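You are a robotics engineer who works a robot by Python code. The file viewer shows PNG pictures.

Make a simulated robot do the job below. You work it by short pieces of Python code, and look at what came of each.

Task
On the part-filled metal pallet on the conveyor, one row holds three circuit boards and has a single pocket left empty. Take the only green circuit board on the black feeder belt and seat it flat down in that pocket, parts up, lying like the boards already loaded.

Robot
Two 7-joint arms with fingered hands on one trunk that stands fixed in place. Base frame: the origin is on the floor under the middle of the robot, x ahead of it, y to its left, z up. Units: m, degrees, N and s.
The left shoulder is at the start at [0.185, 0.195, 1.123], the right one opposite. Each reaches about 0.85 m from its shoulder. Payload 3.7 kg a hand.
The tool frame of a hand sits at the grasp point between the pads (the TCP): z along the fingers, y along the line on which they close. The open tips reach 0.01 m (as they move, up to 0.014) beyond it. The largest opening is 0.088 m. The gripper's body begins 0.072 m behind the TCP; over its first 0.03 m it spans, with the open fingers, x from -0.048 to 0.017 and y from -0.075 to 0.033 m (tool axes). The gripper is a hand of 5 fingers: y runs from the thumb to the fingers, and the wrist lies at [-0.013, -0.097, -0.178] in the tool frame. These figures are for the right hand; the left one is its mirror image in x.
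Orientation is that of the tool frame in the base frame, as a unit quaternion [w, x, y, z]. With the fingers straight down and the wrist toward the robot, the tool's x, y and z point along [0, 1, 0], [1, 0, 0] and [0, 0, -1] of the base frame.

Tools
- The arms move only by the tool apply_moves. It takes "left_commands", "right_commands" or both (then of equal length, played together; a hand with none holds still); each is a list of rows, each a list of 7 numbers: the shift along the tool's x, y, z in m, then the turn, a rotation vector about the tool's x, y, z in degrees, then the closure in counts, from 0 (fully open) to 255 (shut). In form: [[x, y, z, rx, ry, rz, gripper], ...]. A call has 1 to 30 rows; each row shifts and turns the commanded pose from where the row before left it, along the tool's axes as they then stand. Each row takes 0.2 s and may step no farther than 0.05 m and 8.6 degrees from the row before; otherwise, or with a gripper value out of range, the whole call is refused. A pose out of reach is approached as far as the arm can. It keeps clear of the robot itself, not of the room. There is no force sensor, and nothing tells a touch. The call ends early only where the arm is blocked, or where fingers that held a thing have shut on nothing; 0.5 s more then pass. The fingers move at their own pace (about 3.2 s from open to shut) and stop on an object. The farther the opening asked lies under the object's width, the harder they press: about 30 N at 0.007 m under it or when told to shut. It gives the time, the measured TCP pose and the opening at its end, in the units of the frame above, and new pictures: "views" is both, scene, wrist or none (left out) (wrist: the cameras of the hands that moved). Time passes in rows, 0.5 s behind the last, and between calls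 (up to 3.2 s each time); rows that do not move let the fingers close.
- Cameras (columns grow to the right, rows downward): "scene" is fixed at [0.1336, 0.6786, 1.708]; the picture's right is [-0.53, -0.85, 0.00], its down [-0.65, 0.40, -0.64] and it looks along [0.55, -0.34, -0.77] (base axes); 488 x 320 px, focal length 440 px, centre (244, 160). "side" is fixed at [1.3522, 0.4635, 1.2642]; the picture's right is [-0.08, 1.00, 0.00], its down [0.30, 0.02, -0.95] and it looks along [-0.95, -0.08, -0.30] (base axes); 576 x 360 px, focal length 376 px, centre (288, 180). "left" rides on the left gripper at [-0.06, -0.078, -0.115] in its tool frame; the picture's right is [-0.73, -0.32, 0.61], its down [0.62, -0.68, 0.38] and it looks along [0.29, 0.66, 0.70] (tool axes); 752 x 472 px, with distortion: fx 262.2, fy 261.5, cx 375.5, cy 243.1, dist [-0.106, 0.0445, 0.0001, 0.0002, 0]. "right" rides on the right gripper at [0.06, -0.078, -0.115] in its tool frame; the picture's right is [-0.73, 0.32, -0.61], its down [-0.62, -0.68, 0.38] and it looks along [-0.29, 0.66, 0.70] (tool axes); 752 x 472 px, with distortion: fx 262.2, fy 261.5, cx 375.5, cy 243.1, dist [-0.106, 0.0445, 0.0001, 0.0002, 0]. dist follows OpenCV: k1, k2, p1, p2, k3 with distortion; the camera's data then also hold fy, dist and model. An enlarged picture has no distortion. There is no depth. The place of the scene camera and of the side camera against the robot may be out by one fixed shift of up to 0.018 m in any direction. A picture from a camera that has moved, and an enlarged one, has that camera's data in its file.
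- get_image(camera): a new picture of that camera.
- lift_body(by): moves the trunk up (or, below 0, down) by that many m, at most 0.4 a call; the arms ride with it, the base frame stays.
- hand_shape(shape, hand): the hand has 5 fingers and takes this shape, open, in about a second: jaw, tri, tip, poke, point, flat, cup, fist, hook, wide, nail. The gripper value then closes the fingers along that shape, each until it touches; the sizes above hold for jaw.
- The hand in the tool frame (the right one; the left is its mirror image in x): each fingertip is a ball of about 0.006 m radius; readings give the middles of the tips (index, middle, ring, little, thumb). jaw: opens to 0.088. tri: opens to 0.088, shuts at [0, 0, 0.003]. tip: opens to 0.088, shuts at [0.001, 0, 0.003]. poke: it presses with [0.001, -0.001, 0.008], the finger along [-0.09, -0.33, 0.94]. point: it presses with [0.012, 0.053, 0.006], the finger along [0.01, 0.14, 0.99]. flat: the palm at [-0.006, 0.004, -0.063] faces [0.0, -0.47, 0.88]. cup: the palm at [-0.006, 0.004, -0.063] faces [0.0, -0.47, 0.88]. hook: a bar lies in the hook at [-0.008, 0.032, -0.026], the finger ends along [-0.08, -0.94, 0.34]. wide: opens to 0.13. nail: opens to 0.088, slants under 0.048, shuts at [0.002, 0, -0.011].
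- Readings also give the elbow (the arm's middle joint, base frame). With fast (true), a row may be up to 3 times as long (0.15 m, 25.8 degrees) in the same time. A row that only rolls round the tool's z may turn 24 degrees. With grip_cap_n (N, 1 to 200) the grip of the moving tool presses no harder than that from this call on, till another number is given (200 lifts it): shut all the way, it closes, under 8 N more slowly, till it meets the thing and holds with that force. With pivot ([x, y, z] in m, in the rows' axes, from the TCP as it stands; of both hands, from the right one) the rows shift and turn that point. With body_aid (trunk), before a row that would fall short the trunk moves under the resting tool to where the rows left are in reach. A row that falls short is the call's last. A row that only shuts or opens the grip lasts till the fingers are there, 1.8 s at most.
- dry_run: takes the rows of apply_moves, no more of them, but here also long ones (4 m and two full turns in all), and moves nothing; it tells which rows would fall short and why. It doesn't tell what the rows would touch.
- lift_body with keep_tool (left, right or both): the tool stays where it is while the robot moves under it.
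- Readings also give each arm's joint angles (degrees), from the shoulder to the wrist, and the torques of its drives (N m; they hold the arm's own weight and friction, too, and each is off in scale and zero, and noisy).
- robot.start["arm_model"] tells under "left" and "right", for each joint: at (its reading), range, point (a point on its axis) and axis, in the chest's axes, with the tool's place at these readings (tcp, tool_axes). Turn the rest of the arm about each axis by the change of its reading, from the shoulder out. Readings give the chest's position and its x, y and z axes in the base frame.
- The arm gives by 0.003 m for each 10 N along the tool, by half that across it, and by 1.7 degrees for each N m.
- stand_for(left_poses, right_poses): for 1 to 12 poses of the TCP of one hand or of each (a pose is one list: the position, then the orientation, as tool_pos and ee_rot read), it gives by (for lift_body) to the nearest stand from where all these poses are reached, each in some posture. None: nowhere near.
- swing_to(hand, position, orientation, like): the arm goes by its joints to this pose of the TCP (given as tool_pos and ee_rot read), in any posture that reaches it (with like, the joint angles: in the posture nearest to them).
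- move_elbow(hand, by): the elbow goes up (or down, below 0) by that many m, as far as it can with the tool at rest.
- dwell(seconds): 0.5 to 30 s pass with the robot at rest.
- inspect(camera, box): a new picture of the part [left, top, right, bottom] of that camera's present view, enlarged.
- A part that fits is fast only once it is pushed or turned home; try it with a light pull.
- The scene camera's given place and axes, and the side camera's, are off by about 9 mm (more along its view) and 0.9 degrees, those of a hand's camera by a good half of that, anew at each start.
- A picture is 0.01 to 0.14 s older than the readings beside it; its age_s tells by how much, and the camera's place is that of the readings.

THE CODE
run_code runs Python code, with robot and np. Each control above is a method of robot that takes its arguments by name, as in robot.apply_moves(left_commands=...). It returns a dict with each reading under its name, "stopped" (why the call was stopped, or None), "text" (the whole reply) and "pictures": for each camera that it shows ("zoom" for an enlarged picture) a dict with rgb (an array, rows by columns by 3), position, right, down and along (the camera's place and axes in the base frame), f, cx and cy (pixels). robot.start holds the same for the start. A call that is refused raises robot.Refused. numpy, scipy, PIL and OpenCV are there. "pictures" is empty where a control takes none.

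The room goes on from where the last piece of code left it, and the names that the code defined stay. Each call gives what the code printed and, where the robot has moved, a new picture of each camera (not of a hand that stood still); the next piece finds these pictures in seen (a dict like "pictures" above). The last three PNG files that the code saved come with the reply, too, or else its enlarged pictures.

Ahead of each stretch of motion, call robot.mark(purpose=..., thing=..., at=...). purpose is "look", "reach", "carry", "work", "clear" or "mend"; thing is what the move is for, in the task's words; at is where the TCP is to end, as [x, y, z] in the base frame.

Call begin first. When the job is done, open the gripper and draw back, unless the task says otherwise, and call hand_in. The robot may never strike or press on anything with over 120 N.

Request:
begin()

```text
The code runs in /workdir/runs/start0.
clock: 0.0
left_tool_pos: [0.4091, 0.4229, 1.1633]
left_ee_rot: [0.0, 0.707, 0.707, 0.0]
left_width: 0.0879
left_shape: jaw
left_fingertips: [[-0.0047, 0.0489, 0.0023], [0.0091, 0.0499, 0.003], [0.0232, 0.0496, 0.0004], [0.0355, 0.0473, -0.0168], [-0.0002, -0.0498, 0.0011]]
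left_joint angles: [15.3, 77.0, 74.6, 124.9, 97.4, -115.2, 24.8]
left_joint torques: [4.64, 14.61, 3.98, -1.02, -0.32, 0.56, -0.07]
left_elbow: [0.1817, 0.5255, 1.0748]
right_tool_pos: [0.4883, 0.0341, 1.1954]
right_ee_rot: [0.001, 0.706, 0.708, -0.001]
right_width: 0.0878
right_shape: jaw
right_fingertips: [[0.0057, 0.048, 0.0018], [-0.0088, 0.0499, 0.0022], [-0.0229, 0.0499, 0.0001], [-0.0359, 0.0474, -0.0158], [0.0001, -0.0501, 0.0012]]
right_joint angles: [142.4, 15.6, -64.2, 116.5, -90.6, 115.2, -82.0]
right_joint torques: [12.62, 1.36, 6.66, -2.53, -0.42, 0.02, 0.06]
right_elbow: [0.4757, -0.2582, 1.273]
trunk travel left (down, up): [-0.147, 0.268]
chest position: [0.1678, 0.0001, 1.1324]
chest axes: [[0.8889, 0.0004, -0.458], [-0.0004, 1.0, 0.0], [0.458, 0.0002, 0.8889]]
at 0 s; pictures: scene, right, left, side
```

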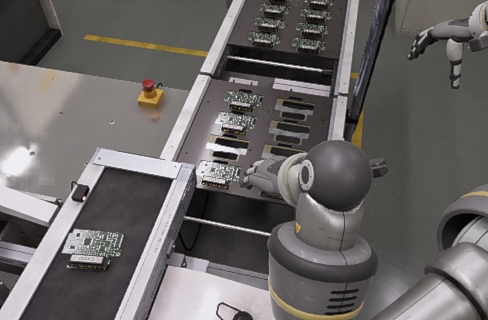

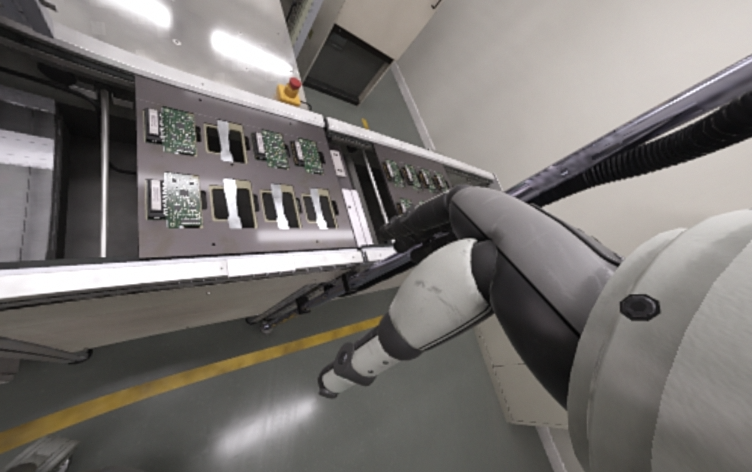

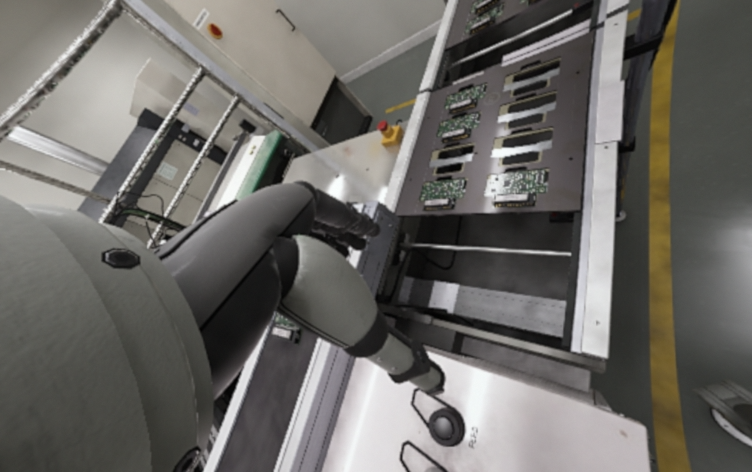

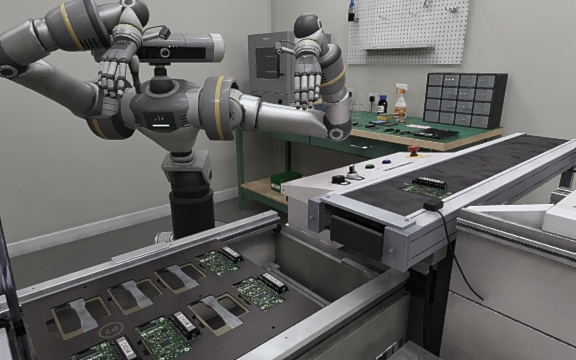

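```python
import json
print(robot.start.keys())
print(robot.start['arm_model'])
for k,p in robot.start['pictures'].items():
    print(k,{a:(b if a!='rgb' else b.shape) for a,b in p.items()})
Z={}
Z['sc_b']=robot.inspect(camera='scene',box=[55,215,145,280])
Z['sc_p']=robot.inspect(camera='scene',box=[180,100,300,200])
Z['si_b']=robot.inspect(camera='side',box=[385,160,465,210])
print(Z['sc_b']['text'])
for k,z in Z.items():
    p=z['pictures']['zoom'];print(k,{a:(b if a!='rgb' else b.shape) for a,b in p.items()})
```

```text
dict_keys(['stopped', 'text', 'clock', 'left_tool_pos', 'left_ee_rot', 'left_width', 'left_shape', 'left_fingertips', 'left_joint angles', 'left_joint torques', 'left_elbow', 'right_tool_pos', 'right_ee_rot', 'right_width', 'right_shape', 'right_fingertips', 'right_joint angles', 'right_joint torques', 'right_elbow', 'trunk travel left (down, up)', 'chest position', 'chest axes', 'pictures', 'arm_model'])
{'left': {'at': [15.25, 76.99, 74.57, 124.91, 97.39, -115.17, 24.81], 'range': [[-66.0, 170.0], [-23.0, 147.0], [-147.0, 147.0], [2.0, 144.0], [-164.0, 164.0], [-115.0, 115.0], [-172.0, 172.0]], 'point': [[0.02, 0.125, 0.0], [0.02, 0.195, 0.0], [0.0259, 0.2923, -0.0217], [0.04, 0.5258, -0.043], [0.0391, 0.5161, 0.0593], [0.0336, 0.4369, 0.2525], [0.0832, 0.4369, 0.2286]], 'axis': [[0.0, -1.0, 0.0], [0.9648, 0.0, 0.2631], [-0.0592, -0.9743, 0.2173], [0.9982, -0.0599, 0.0036], [0.0261, 0.3796, -0.9248], [-0.1819, -0.9079, -0.3778], [-0.9007, -0.0002, 0.4343]], 'slides': [False, False, False, False, False, False, False], 'tcp': [0.2012, 0.4243, 0.1388], 'tool_axes': [[-0.0004, 1.0, -0.0002], [0.889, 0.0004, 0.458], [0.458, 0.0, -0.889]]}, 'right': {'at': [142.42, 15.64, -64.16, 116.45, -90.57, 115.16, -81.96], 'range': [[-66.0, 170.0], [-23.0, 147.0],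 [-147.0, 147.0], [2.0, 144.0], [-164.0, 164.0], [-115.0, 115.0], [-172.0, 172.0]], 'point': [[0.02, -0.125, 0.0], [0.02, -0.195, 0.0], [0.0786, -0.2219, 0.0762], [0.2095, -0.2587, 0.2677], [0.1796, -0.1663, 0.3013], [0.088, 0.0209, 0.3159], [0.1375, 0.0209, 0.292]], 'axis': [[0.0, -1.0, 0.0], [0.7925, 0.0, -0.6099], [0.5873, -0.2697, 0.7632], [-0.7849, -0.4198, 0.4557], [-0.4384, 0.896, 0.0703], [-0.43, -0.1404, -0.8918], [0.9007, 0.0002, -0.4343]], 'slides': [False, False, False, False, False, False, False], 'tcp': [0.2555, 0.0335, 0.2022], 'tool_axes': [[-0.0004, 1.0, -0.0004], [0.889, 0.0006, 0.458], [0.458, -0.0001, -0.889]]}}
scene {'position': array([0.1336, 0.6786, 1.708 ]), 'right': array([-0.5263, -0.8503,  0.    ]), 'down': array([-0.6512,  0.4031, -0.643 ]), 'along': array([ 0.5468, -0.3385, -0.7658]), 'f': 439.6, 'cx': 244.0, 'cy': 160.0, 'age_s': 0.083, 'rgb': (320, 488, 3)}
right {'position': array([0.4088, 0.0932, 1.3101]), 'right': array([ 0.3222, -0.7257,  0.6079]), 'down': array([-0.681 , -0.6237, -0.3836]), 'along': array([ 0.6575, -0.2904, -0.6952]), 'f': 262.2, 'cx': 375.5, 'cy': 243.1, 'fy': 261.5, 'dist': array([-1.06e-01,  4.45e-02,  1.00e-04,  2.00e-04,  0.00e+00]), 'model': 'radial', 'age_s': 0.091, 'rgb': (472, 752, 3)}
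left {'position': array([0.3311, 0.3631, 1.2766]), 'right': array([-0.3224, -0.7267, -0.6066]), 'down': array([-0.6823,  0.6226, -0.3832]), 'along': array([ 0.6561,  0.2903, -0.6966]), 'f': 262.2, 'cx': 375.5, 'cy': 243.1, 'fy': 261.5, 'dist': array([-1.06e-01,  4.45e-02,  1.00e-04,  2.00e-04,  0.00e+00]), 'model': 'radial', 'age_s': 0.095, 'rgb': (472, 752, 3)}
side {'position': array([1.3522, 0.4635, 1.2642]), 'right': array([-0.0801,  0.9968,  0.    ]), 'down': array([ 0.3018,  0.0242, -0.9531]), 'along': array([-0.95  , -0.0763, -0.3028]), 'f': 375.7, 'cx': 288.0, 'cy': 180.0, 'age_s': 0.106, 'rgb': (360, 576, 3)}
4.92 times; it has an f, cx and cy of its own
sc_b {'position': array([0.1336, 0.6786, 1.708 ]), 'right': array([-0.5263, -0.8503,  0.    ]), 'down': array([-0.6512,  0.4031, -0.643 ]), 'along': array([ 0.5468, -0.3385, -0.7658]), 'f': 2164.2, 'cx': 952.9, 'cy': -270.8, 'age_s': 0.083, 'rgb': (320, 488, 3)}
sc_p {'position': array([0.1336, 0.6786, 1.708 ]), 'right': array([-0.5263, -0.8503,  0.    ]), 'down': array([-0.6512,  0.4031, -0.643 ]), 'along': array([ 0.5468, -0.3385, -0.7658]), 'f': 1406.7, 'cx': 256.8, 'cy': 192.0, 'age_s': 0.083, 'rgb': (320, 488, 3)}
si_b {'position': array([1.3522, 0.4635, 1.2642]), 'right': array([-0.0801,  0.9968,  0.    ]), 'down': array([ 0.3018,  0.0242, -0.9531]), 'along': array([-0.95  , -0.0763, -0.3028]), 'f': 2705.0, 'cx': -698.4, 'cy': 144.0, 'age_s': 0.106, 'rgb': (360, 576, 3)}
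at 0 s; pictures: 002_zoom.png, 003_zoom.png, 004_zoom.png
```

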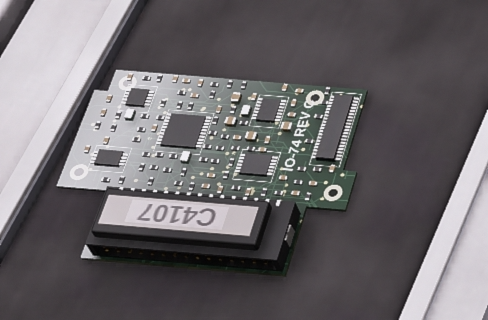

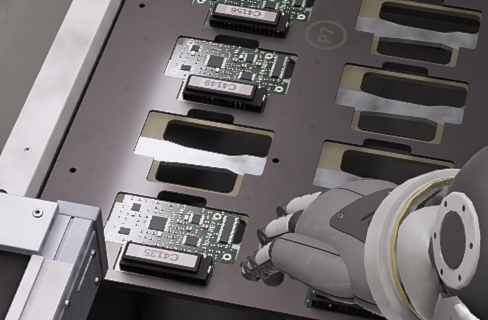

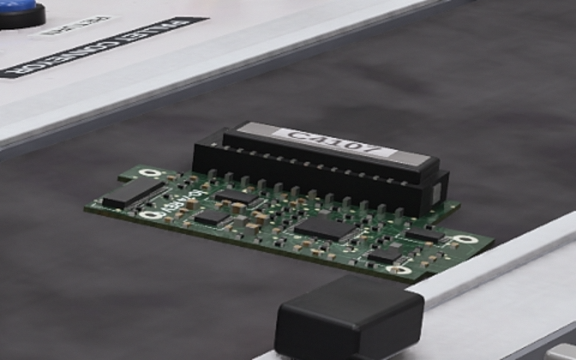

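```python
Z['si_p']=robot.inspect(camera='side',box=[170,260,310,350])
Z['r_p']=robot.inspect(camera='right',box=[135,90,305,190])
Z['l_p']=robot.inspect(camera='left',box=[390,105,560,215])
for k,z in Z.items():
    p=z['pictures']['zoom'];print(k,{a:(b if a!='rgb' else b.shape) for a,b in p.items()})
```

```text
sc_b {'position': array([0.1336, 0.6786, 1.708 ]), 'right': array([-0.5263, -0.8503,  0.    ]), 'down': array([-0.6512,  0.4031, -0.643 ]), 'along': array([ 0.5468, -0.3385, -0.7658]), 'f': 2164.2, 'cx': 952.9, 'cy': -270.8, 'age_s': 0.083, 'rgb': (320, 488, 3)}
sc_p {'position': array([0.1336, 0.6786, 1.708 ]), 'right': array([-0.5263, -0.8503,  0.    ]), 'down': array([-0.6512,  0.4031, -0.643 ]), 'along': array([ 0.5468, -0.3385, -0.7658]), 'f': 1406.7, 'cx': 256.8, 'cy': 192.0, 'age_s': 0.083, 'rgb': (320, 488, 3)}
si_b {'position': array([1.3522, 0.4635, 1.2642]), 'right': array([-0.0801,  0.9968,  0.    ]), 'down': array([ 0.3018,  0.0242, -0.9531]), 'along': array([-0.95  , -0.0763, -0.3028]), 'f': 2705.0, 'cx': -698.4, 'cy': 144.0, 'age_s': 0.106, 'rgb': (360, 576, 3)}
si_p {'position': array([1.3522, 0.4635, 1.2642]), 'right': array([-0.0801,  0.9968,  0.    ]), 'down': array([ 0.3018,  0.0242, -0.9531]), 'along': array([-0.95  , -0.0763, -0.3028]), 'f': 1502.8, 'cx': 480.0, 'cy': -320.0, 'age_s': 0.106, 'rgb': (360, 576, 3)}
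r_p {'position': array([0.4088, 0.0932, 1.3101]), 'right': array([ 0.3222, -0.7257,  0.6079]), 'down': array([-0.681 , -0.6237, -0.3836]), 'along': array([ 0.6575, -0.2904, -0.6952]), 'f': 1062.4, 'cx': 1040.8, 'cy': 676.9, 'age_s': 0.091, 'rgb': (472, 752, 3)}
l_p {'position': array([0.3311, 0.3631, 1.2766]), 'right': array([-0.3224, -0.7267, -0.6066]), 'down': array([-0.6823,  0.6226, -0.3832]), 'along': array([ 0.6561,  0.2903, -0.6966]), 'f': 1040.4, 'cx': -41.6, 'cy': 583.3, 'age_s': 0.095, 'rgb': (472, 752, 3)}
at 0 s; pictures: 005_zoom.png, 006_zoom.png, 007_zoom.png
```

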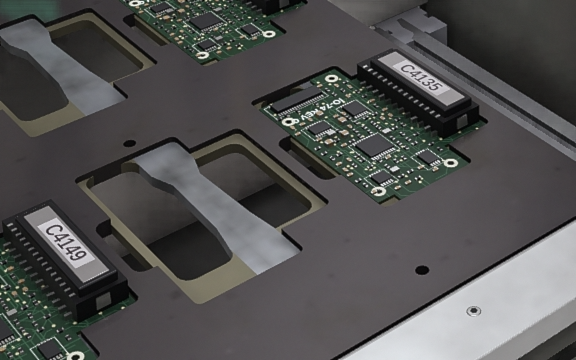

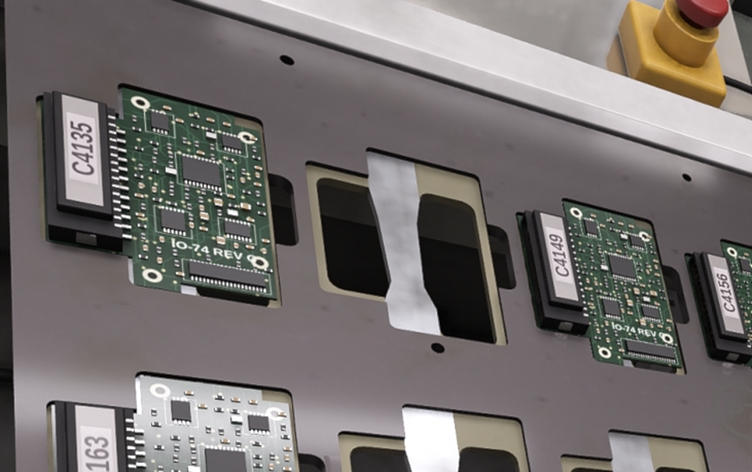

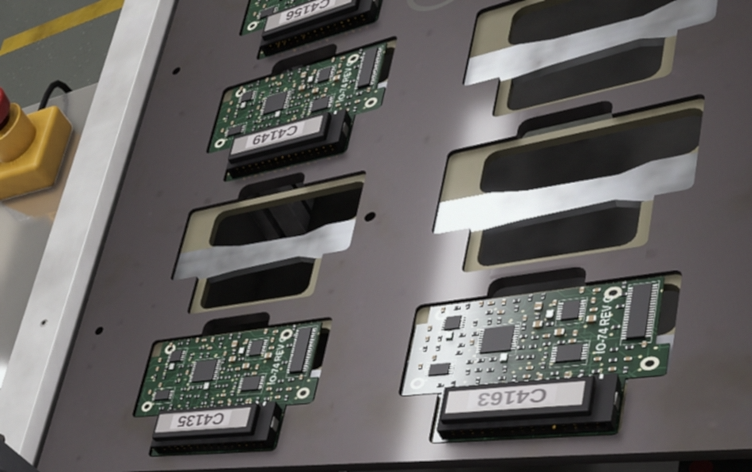

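```python
from PIL import Image, ImageDraw
import cv2
from scipy.spatial.transform import Rotation as Rot
from scipy.optimize import least_squares
P={k:z['pictures']['zoom'] for k,z in Z.items()}
def ray(p,u,v):
    if 'dist' in p:
        K=np.array([[p['f'],0,p['cx']],[0,p['fy'],p['cy']],[0,0,1]])
        x,y=cv2.undistortPointsIter(np.array([[[u,v]]],float),K,np.array(p['dist']),None,None,(3,100,1e-9))[0,0]
    else:
        x=(u-p['cx'])/p['f'];y=(v-p['cy'])/p['f']
    d=p['right']*x+p['down']*y+p['along']
    return np.array(p['position']),d/np.linalg.norm(d)
def proj(p,X):
    X=np.atleast_2d(X)-p['position']
    c=np.stack([X@p['right'],X@p['down'],X@p['along']],1)
    if 'dist' in p:
        K=np.array([[p['f'],0,p['cx']],[0,p['fy'],p['cy']],[0,0,1]])
        return cv2.projectPoints(c,np.zeros(3),np.zeros(3),K,np.array(p['dist']))[0][:,0]
    return np.stack([p['f']*c[:,0]/c[:,2]+p['cx'],p['f']*c[:,1]/c[:,2]+p['cy']],1)
def tri(obs):
    A=np.zeros((3,3));b=np.zeros(3);rs=[ray(P[k] if isinstance(k,str) else k,u,v) for k,u,v in obs]
    for o,d in rs:
        M=np.eye(3)-np.outer(d,d);A+=M;b+=M@o
    X=np.linalg.solve(A,b)
    return X,[round(float(np.linalg.norm(np.cross(X-o,d))),4) for o,d in rs]
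def onz(p,u,v,z):
    o,d=ray(P[p] if isinstance(p,str) else p,u,v);return o+d*(z-o[2])/d[2]
np.set_printoptions(precision=4,suppress=True,linewidth=160)
print('A',tri([('sc_p',72,170),('si_p',422,270),('r_p',287,60),('l_p',99,330.5)]))
print('B',tri([('sc_p',275.5,160),('si_p',129.5,143.5),('r_p',437.5,348),('l_p',370,216.5)]))
print('C',tri([('sc_p',137,24),('r_p',686.5,177),('l_p',176,71)]))
# belt board holes
print('h1',tri([('sc_b',79,172),('si_b',466,239)]))
print('h2',tri([('sc_b',127,82),('si_b',398,269)]))
print('h3',tri([('sc_b',315,98),('si_b',151,214.5)]))
print('h4',tri([('sc_b',333,192.5),('si_b',150,173)]))
def up(p,name,s=2,box=None):
    im=Image.fromarray(np.asarray(p['rgb']).astype(np.uint8))
    if box: im=im.crop(box)
    im.resize((int(im.width*s),int(im.height*s)),Image.LANCZOS).save(name)
up(robot.start['pictures']['scene'],'a.png',2.5)
up(robot.start['pictures']['side'],'b.png',2.5)
```

```text
A (array([0.8403, 0.3998, 0.8396]), [0.016, 0.0052, 0.0017, 0.0133])
B (array([0.7618, 0.2535, 0.8398]), [0.016, 0.0044, 0.0028, 0.0129])
C (array([1.0063, 0.257 , 0.8133]), [0.0124, 0.006, 0.0166])
h1 (array([0.6162, 0.7388, 1.0115]), [0.0079, 0.0079])
h2 (array([0.6435, 0.7123, 1.0116]), [0.008, 0.008])
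h3 (array([0.6023, 0.6556, 1.0105]), [0.0079, 0.0079])
h4 (array([0.5625, 0.664 , 1.0103]), [0.0081, 0.0081])
at 0 s; pictures: a.png, b.png
```

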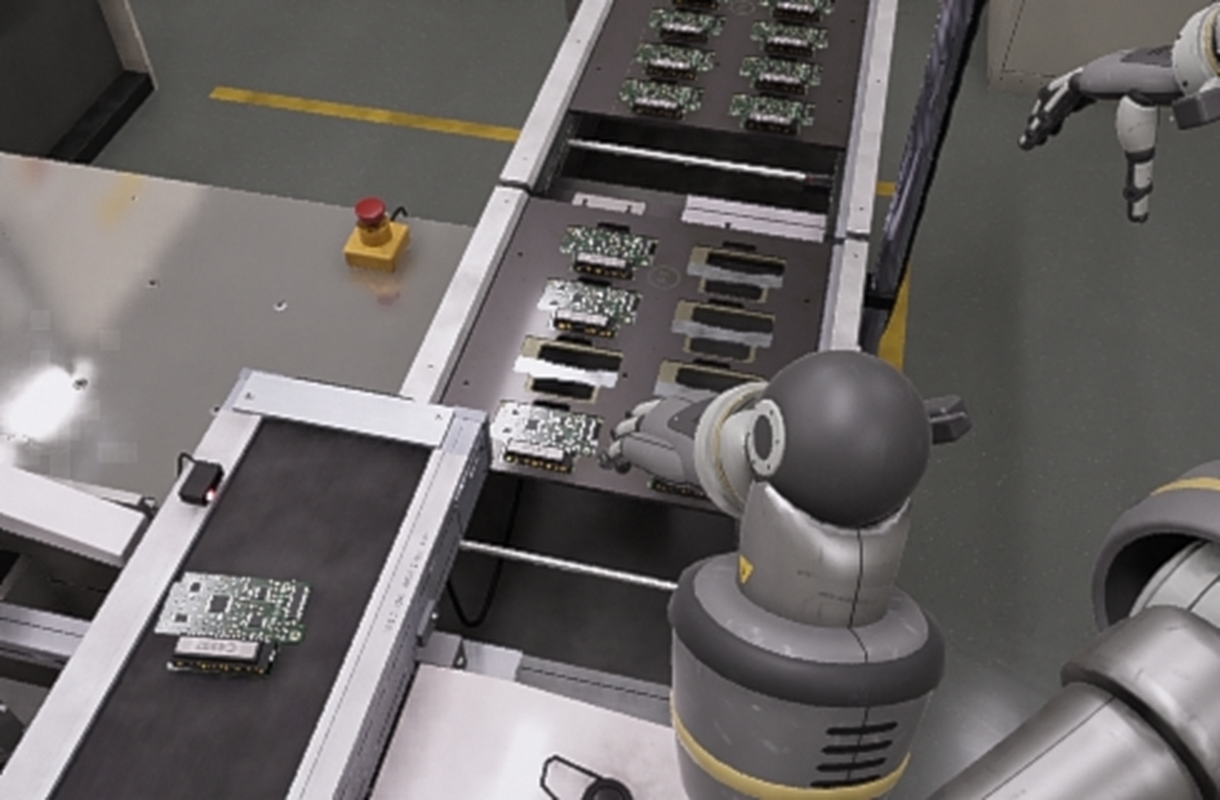

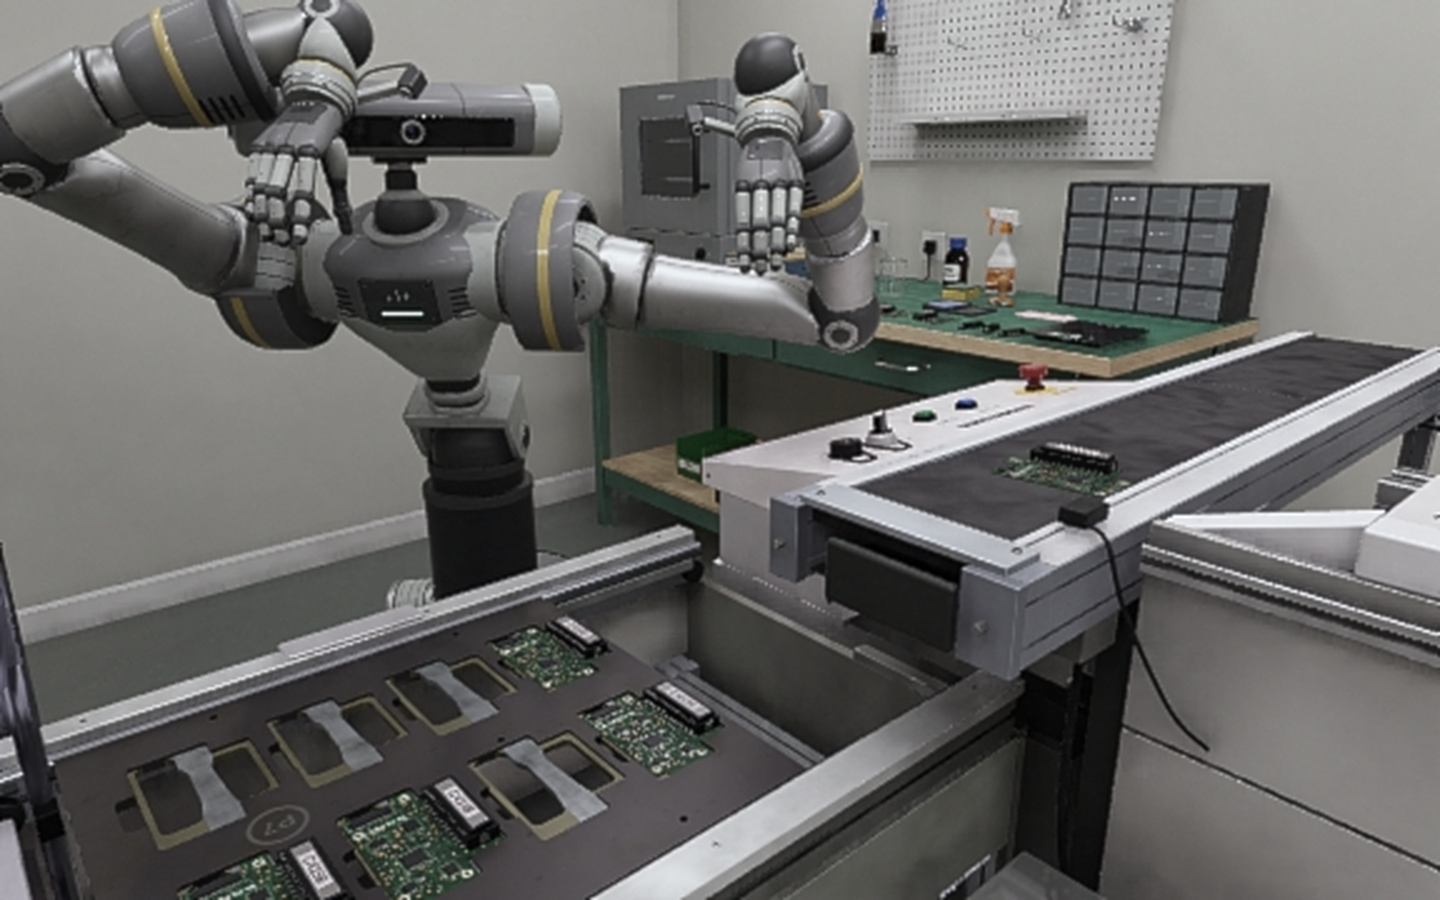

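```python
def q2R(q): return Rot.from_quat([q[1],q[2],q[3],q[0]]).as_matrix()
def R2q(R):
    q=Rot.from_matrix(R).as_quat();return [float(q[3]),float(q[0]),float(q[1]),float(q[2])]
S=robot.start
def tips(s,h): return np.array(s[h+'_tool_pos'])+np.array(s[h+'_fingertips'])@q2R(s[h+'_ee_rot']).T
def zoom(name,cam,box):
    z=robot.inspect(camera=cam,box=[int(round(b)) for b in box]);P[name]=z['pictures']['zoom'];P[name]['cam']=cam;return P[name]
def show(p,name,pts=None,s=2,lines=None):
    im=Image.fromarray(np.asarray(p['rgb']).astype(np.uint8));im=im.resize((int(im.width*s),int(im.height*s)),Image.LANCZOS)
    d=ImageDraw.Draw(im)
    if pts is not None:
        for u,v in proj(p,pts)*s:
            d.line([u-5,v,u+5,v],fill='red');d.line([u,v-5,u,v+5],fill='red')
    for L in (lines or []):
        d.line([tuple(x) for x in proj(p,L)*s],fill='cyan')
    if name: im.save(name)
    return im
def mont(ims,name,cols=2):
    w=max(i.width for i in ims);h=max(i.height for i in ims);rows=-(-len(ims)//cols)
    M=Image.new('RGB',(w*cols,h*rows))
    for n,i in enumerate(ims): M.paste(i,((n%cols)*w,(n//cols)*h))
    M.save(name)
zoom('si_L','side',[260,65,356,125]);zoom('si_R','side',[75,50,171,110])
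zoom('sc_L','scene',[225,150,306,203]);zoom('sc_R','scene',[385,25,488,93])
zoom('l_f','left',[290,190,470,410]);zoom('r_f','right',[290,190,470,410])
mont([show(P['si_L'],None,tips(S,'left'),1.25),show(P['si_R'],None,tips(S,'right'),1.25),show(P['sc_L'],None,tips(S,'left'),1.4),show(P['sc_R'],None,tips(S,'right'),1.4)],'a.png')
show(P['l_f'],'b.png',tips(S,'left'),1.5);show(P['r_f'],'c.png',tips(S,'right'),1.5)
```

```text
at 0 s; pictures: a.png, b.png, c.png
```

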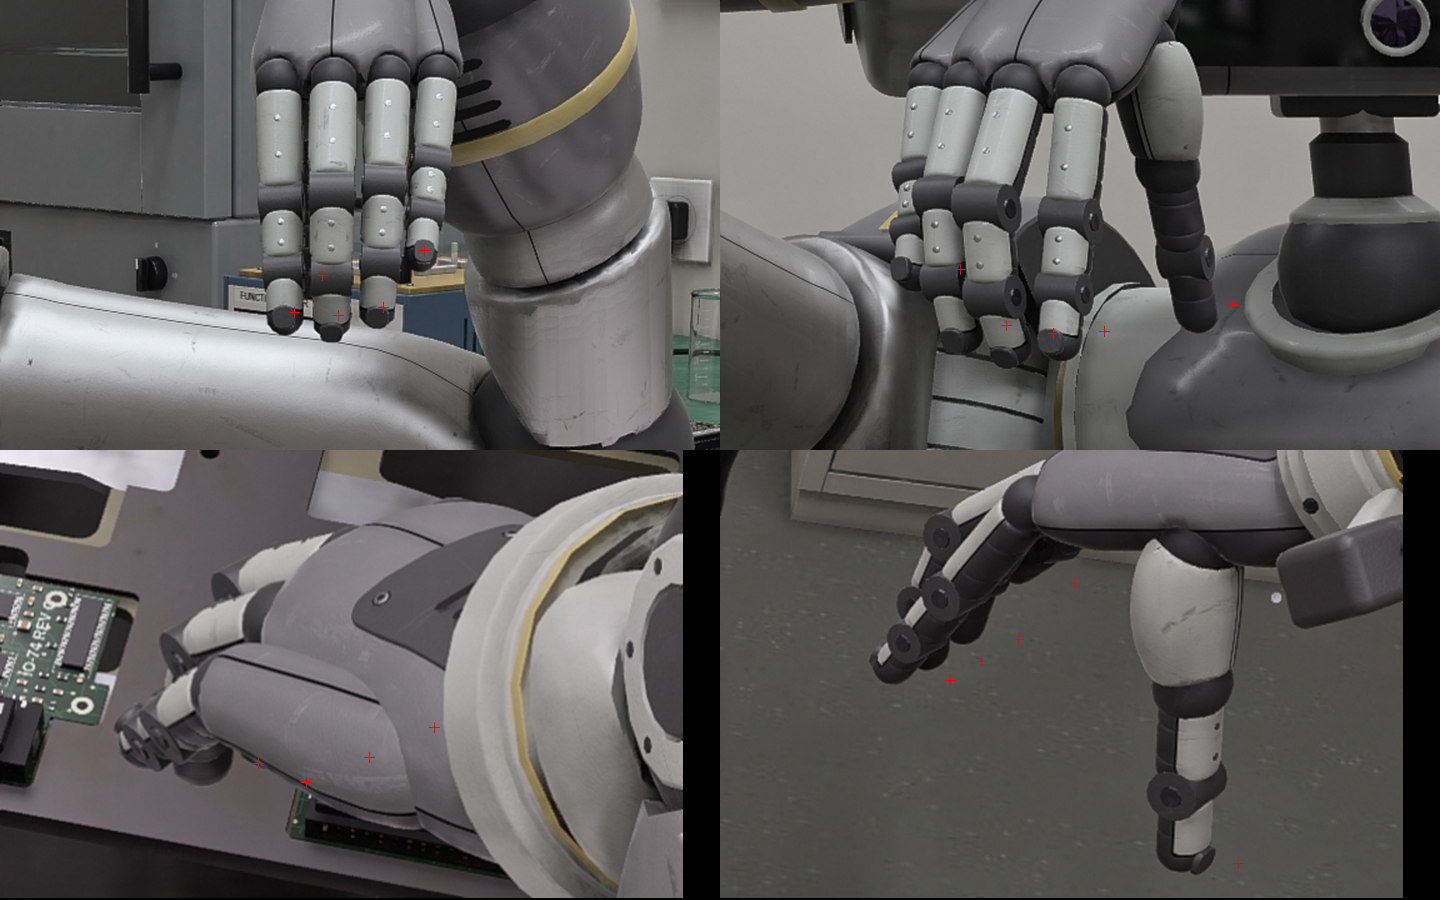

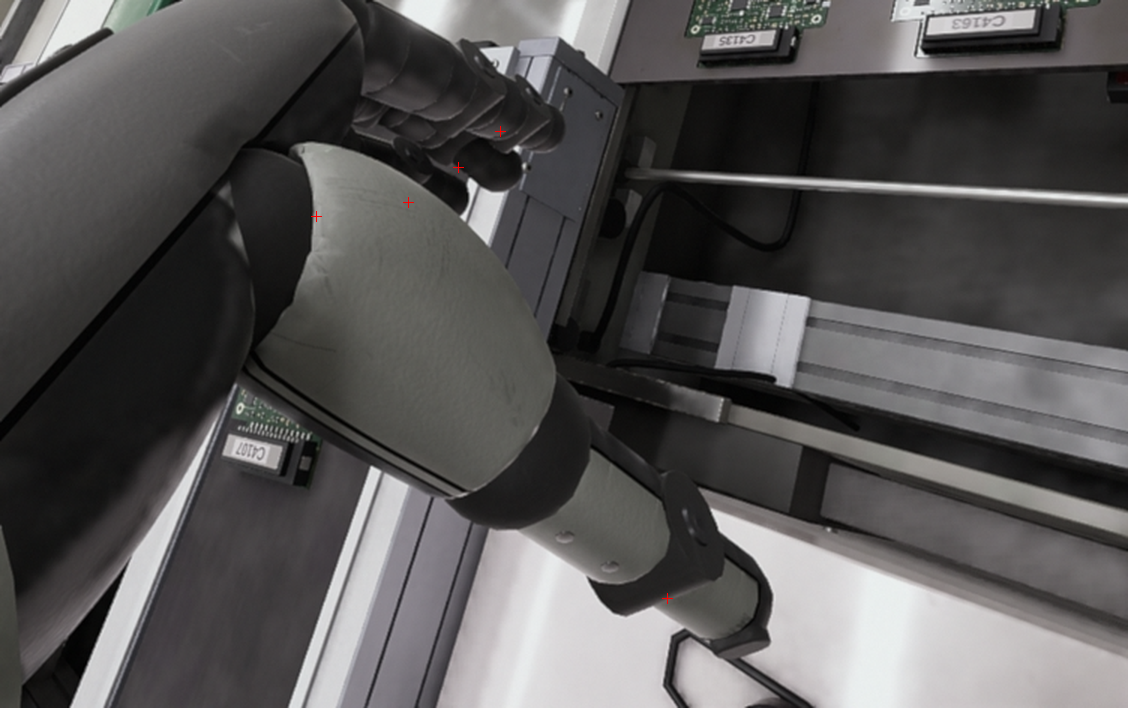

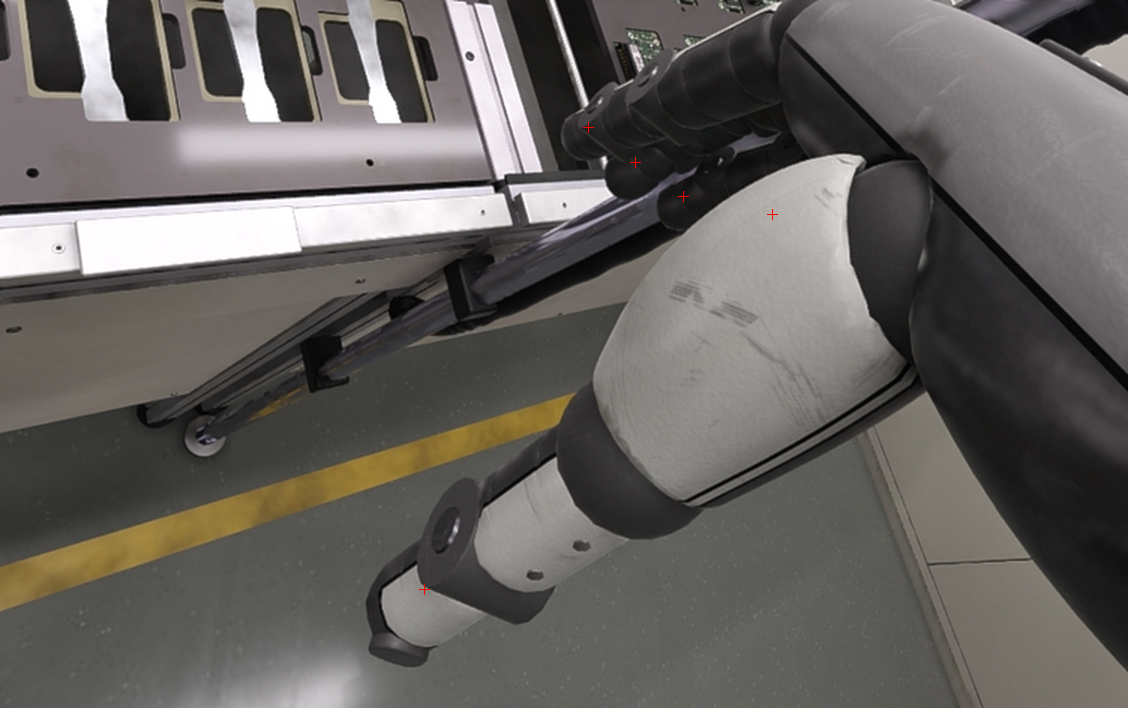

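```python
for k in ['sc_b','sc_p']:P[k]['cam']='scene'
for k in ['si_b','si_p']:P[k]['cam']='side'
P['r_p']['cam']='right';P['l_p']['cam']='left'
CAMS=['scene','side','left','right']
CAL={c:np.zeros(6) for c in CAMS}
def cor(p,cal=None):
    if isinstance(p,str):p=P[p]
    e=(cal or CAL)[p['cam']]
    R=np.stack([p['right'],p['down'],p['along']],1)
    U,_,Vt=np.linalg.svd(R);R=U@Vt
    q=dict(p);q['position']=p['position']+R@e[:3]
    R2=R@Rot.from_rotvec(e[3:]).as_matrix()
    q['right'],q['down'],q['along']=R2.T
    return q
OBS={ 'A':[('sc_p',72,170),('si_p',422,270),('r_p',287,60),('l_p',99,330.5)],
'B':[('sc_p',275.5,160),('si_p',129.5,143.5),('r_p',437.5,348),('l_p',370,216.5)],
'C':[('sc_p',137,24),('r_p',686.5,177),('l_p',176,71)],
'b_h1':[('sc_b',79,172),('si_b',466,239),('l_f',240/1.5,408/1.5)],'b_h2':[('sc_b',127,82),('si_b',398,269)],
'b_h3':[('sc_b',315,98),('si_b',151,214.5)],'b_h4':[('sc_b',333,192.5),('si_b',150,173)],
'n_h1':[('si_p',450.5,162.5),('r_p',140,103),('l_p',147,407)],
'n_h2':[('si_p',379,191),('r_p',248,138),('l_p',170.5,347)],
'n_h3':[('si_p',289,122),('r_p',259,262),('l_p',286.5,331.5)],
'n_h4':[('si_p',331.5,78.5),('r_p',152,275),('l_p',302,393)],
'scr1':[('sc_p',27,149),('si_p',474,311),('l_p',44,322.5)]}
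tl,tr=tips(S,'left'),tips(S,'right')
KN=[('si_L',285/1.25,315/1.25,tl[0],3),('si_L',331/1.25,320/1.25,tl[1],3),('si_L',378/1.25,308/1.25,tl[2],3),('si_L',422/1.25,252/1.25,tl[3],3),
('si_R',339/1.25,341/1.25,tr[0],3),('si_R',287/1.25,346/1.25,tr[1],3),('si_R',240/1.25,334/1.25,tr[2],3),('si_R',188/1.25,272/1.25,tr[3],3),('si_R',477/1.25,314/1.25,tr[4],3),
('sc_R',172/1.4,214/1.4,tr[0],3),('sc_R',459/1.4,401/1.4,tr[4],3),
('l_f',541/1.5,128/1.5,tl[0],4),('l_f',497/1.5,166/1.5,tl[1],4),('l_f',735/1.5,605/1.5,tl[4],8),
('r_f',586/1.5,135/1.5,tr[0],4),('r_f',631/1.5,175/1.5,tr[1],4),('r_f',682/1.5,208/1.5,tr[2],4),('r_f',405/1.5,612/1.5,tr[4],8)]
def BA(verbose=True):
    global CAL,PT
    names=[n for n in OBS if len(OBS[n])>1]
    X0=[tri([(cor(k),u,v) for k,u,v in OBS[n]])[0] for n in names]
    def res(x,pr=False):
        cal={c:x[6*i:6*i+6] for i,c in enumerate(CAMS)};r=[];C={}
        def g(k):
            if k not in C:C[k]=cor(k,cal)
            return C[k]
        for c in CAMS:
            s=[.012,.012,.016,.012,.012,.012] if c in('scene','side') else [.004,.004,.006,.007,.007,.007]
            r+=list(cal[c]/s)
        for i,n in enumerate(names):
            X=x[24+3*i:27+3*i];e=[]
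            for k,u,v in OBS[n]:
                d=proj(g(k),X)[0]-[u,v];r+=list(d/max(1.0,P[k]['f']/1200));e.append((k,d.round(1).tolist()))
            if pr:print(n,X,e)
        for k,u,v,X,s in KN:
            d=proj(g(k),X)[0]-[u,v];r+=list(d/s)
            if pr:print(k,d.round(1),end=';')
        return np.array(r)
    x0=np.concatenate([CAL[c] for c in CAMS]+X0)
    o=least_squares(res,x0,loss='soft_l1',x_scale=0.01)
    CAL={c:o.x[6*i:6*i+6] for i,c in enumerate(CAMS)}
    PT={n:o.x[24+3*i:27+3*i] for i,n in enumerate(names)}
    if verbose:res(o.x,True)
    sd=np.sqrt(np.diag(np.linalg.inv(o.jac.T@o.jac)))
    print();
    for i,c in enumerate(CAMS):print(c,CAL[c],sd[6*i:6*i+6])
    print('sd A',sd[24:27],'cost',o.cost)
BA()
```

```text
A [0.8269 0.3961 0.8503] [('sc_p', [-0.2, 0.1]), ('si_p', [0.1, 0.1]), ('r_p', [-0.2, -0.0]), ('l_p', [0.2, -0.5])]
B [0.7503 0.2533 0.851 ] [('sc_p', [-1.0, 0.7]), ('si_p', [0.6, -0.0]), ('r_p', [0.1, 0.0]), ('l_p', [0.3, -0.5])]
C [0.9691 0.2564 0.8482] [('sc_p', [2.0, -17.5]), ('r_p', [0.1, 0.1]), ('l_p', [-0.4, 1.3])]
b_h1 [0.6059 0.7264 1.0088] [('sc_b', [-0.1, 0.0]), ('si_b', [-0.3, 0.3]), ('l_f', [-0.2, 0.0])]
b_h2 [0.6324 0.7001 1.0091] [('sc_b', [0.4, -0.0]), ('si_b', [0.4, -0.1])]
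b_h3 [0.5903 0.6447 1.0092] [('sc_b', [-0.0, 0.0]), ('si_b', [-0.0, 0.0])]
b_h4 [0.551  0.6533 1.0092] [('sc_b', [0.2, -0.0]), ('si_b', [0.3, -0.0])]
n_h1 [0.7529 0.401  0.8491] [('si_p', [0.3, 0.3]), ('r_p', [-0.4, 0.1]), ('l_p', [0.2, -1.0])]
n_h2 [0.7759 0.3711 0.8495] [('si_p', [-1.2, 0.1]), ('r_p', [-0.1, -0.2]), ('l_p', [-0.2, 0.4])]
n_h3 [0.7266 0.3222 0.8499] [('si_p', [-0.2, -0.6]), ('r_p', [0.7, 0.1]), ('l_p', [-0.3, 1.6])]
n_h4 [0.6889 0.3366 0.8497] [('si_p', [0.9, 0.2]), ('r_p', [-0.1, -0.0]), ('l_p', [0.4, -0.6])]
scr1 [0.8585 0.4194 0.8582] [('sc_p', [-0.3, 0.7]), ('si_p', [-0.3, -0.0]), ('l_p', [-0.2, -0.2])]
si_L [0.9 0.5];si_L [ 0.1 -1.3];si_L [-0.5  1.4];si_L [-2.6 -0.3];si_R [ 0.4 -0.8];si_R [ 0.2 -3.3];si_R [-1.2  0.2];si_R [2.4 3.6];si_R [-2.3 -0.5];sc_R [0.  0.8];sc_R [-0.  -1.4];l_f [-0.4  2.7];l_f [0.1 1.8];l_f [-4.6 -1.6];r_f [-0.5  1.7];r_f [ 0.5 -1.2];r_f [-1.2 -0.1];r_f [ 4.2 -3.4];
scene [ 0.0106  0.0061  0.0097  0.0026  0.0108 -0.0028] [0.0053 0.0044 0.0019 0.005  0.0058 0.0033]
side [-0.0039  0.0014  0.0222  0.0077  0.0066  0.008 ] [0.0038 0.0052 0.0022 0.006  0.0043 0.002 ]
left [-0.0084 -0.0002  0.0005  0.0005 -0.0027 -0.0035] [0.0013 0.0013 0.0017 0.0046 0.0042 0.004 ]
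right [ 0.0019 -0.0014  0.001   0.0053 -0.0059 -0.007 ] [0.0012 0.0013 0.0024 0.0052 0.0046 0.0038]
sd A [0.002  0.0016 0.0018] cost 27.99063077118445
at 0 s; pictures: none, as the robot has not moved
```

```python
OBS['C']=OBS['C'][1:]
BA(False)
zoom('sc_b2','scene',[62,222,132,275]);zoom('si_b2','side',[392,168,458,205])
show(P['sc_b2'],'a.png',None,3);show(P['si_b2'],'b.png',None,2.5)
def frame(h1,h4,z=None):
    u=h1-h4;u[2]=0;u/=np.linalg.norm(u);R=np.stack([u,np.cross([0,0,1],u),[0,0,1]],1);o=(h1+h4)/2
    return o,R
ob,Rb=frame(PT['b_h1'],PT['b_h4']);on,Rn=frame(PT['n_h1'],PT['n_h4'])
for i in '1234':print((PT['b_h'+i]-ob)@Rb,(PT['n_h'+i]-on)@Rn)
def ortho(p,o,R,xr,yr,z=0,res=0.0002,grid=0.01):
    xs=np.arange(xr[0],xr[1],res);ys=np.arange(yr[1],yr[0],-res)
    X,Y=np.meshgrid(xs,ys);W=o+np.stack([X,Y,X*0+z],-1).reshape(-1,3)@R.T
    if 'dist' in p:
        c=(W-p['position'])@np.stack([p['right'],p['down'],p['along']],1);x=c[:,0]/c[:,2];y=c[:,1]/c[:,2];r2=x*x+y*y;k=p['dist'];f=1+k[0]*r2+k[1]*r2*r2
        uv=np.stack([p['f']*(x*f+2*k[2]*x*y+k[3]*(r2+2*x*x))+p['cx'],p['fy']*(y*f+k[2]*(r2+2*y*y)+2*k[3]*x*y)+p['cy']],1)
    else: uv=proj(p,W)
    uv=(uv-0.5).reshape(X.shape+(2,)).astype(np.float32)
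    a=cv2.remap(np.asarray(p['rgb']).astype(np.uint8),uv[...,0],uv[...,1],cv2.INTER_CUBIC)
    im=Image.fromarray(a)
    if grid:
        d=ImageDraw.Draw(im)
        for gx in np.arange(np.ceil(xr[0]/grid),xr[1]/grid):
            u=(gx*grid-xr[0])/res;d.text((u+1,0),str(int(round(gx*grid*1000))),fill='yellow')
            for gy in np.arange(np.ceil(yr[0]/grid),yr[1]/grid):
                v=(yr[1]-gy*grid)/res;d.line([u-2,v,u+2,v],fill='red');d.line([u,v-2,u,v+2],fill='red');d.text((0,v),str(int(round(gy*grid*1000))),fill='yellow')
    return im
mont([ortho(cor(k),ob,Rb,(-.07,.07),(-.055,.05)) for k in['sc_b2','si_b2']]+[ortho(cor(k),on,Rn,(-.07,.07),(-.055,.05)) for k in['r_p','l_p']],'c.png')
```

```text
scene [ 0.0129  0.0033  0.01   -0.0001  0.0086 -0.0021] [0.0053 0.0042 0.0019 0.0048 0.0058 0.0033]
side [-0.0044  0.0016  0.0224  0.008   0.007   0.0082] [0.0038 0.0052 0.0021 0.006  0.0042 0.002 ]
left [-0.0085  0.0005  0.0008  0.0025 -0.0026 -0.0023] [0.0012 0.0013 0.0017 0.0047 0.0042 0.0038]
right [ 0.0018 -0.0013  0.0011  0.0057 -0.0054 -0.007 ] [0.0012 0.0013 0.0023 0.0051 0.0045 0.0037]
sd A [0.002  0.0016 0.0018] cost 11.364446346758154
[ 0.0457 -0.     -0.0002] [ 0.0454 -0.     -0.0003]
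[ 0.0406 -0.037   0.0002] [ 0.0404 -0.0374  0.0001]
[-0.029  -0.0365  0.0002] [-0.029  -0.0369  0.0005]
[-0.0457  0.      0.0002] [-0.0454 -0.      0.0003]
at 0 s; pictures: a.png, b.png, c.png
```

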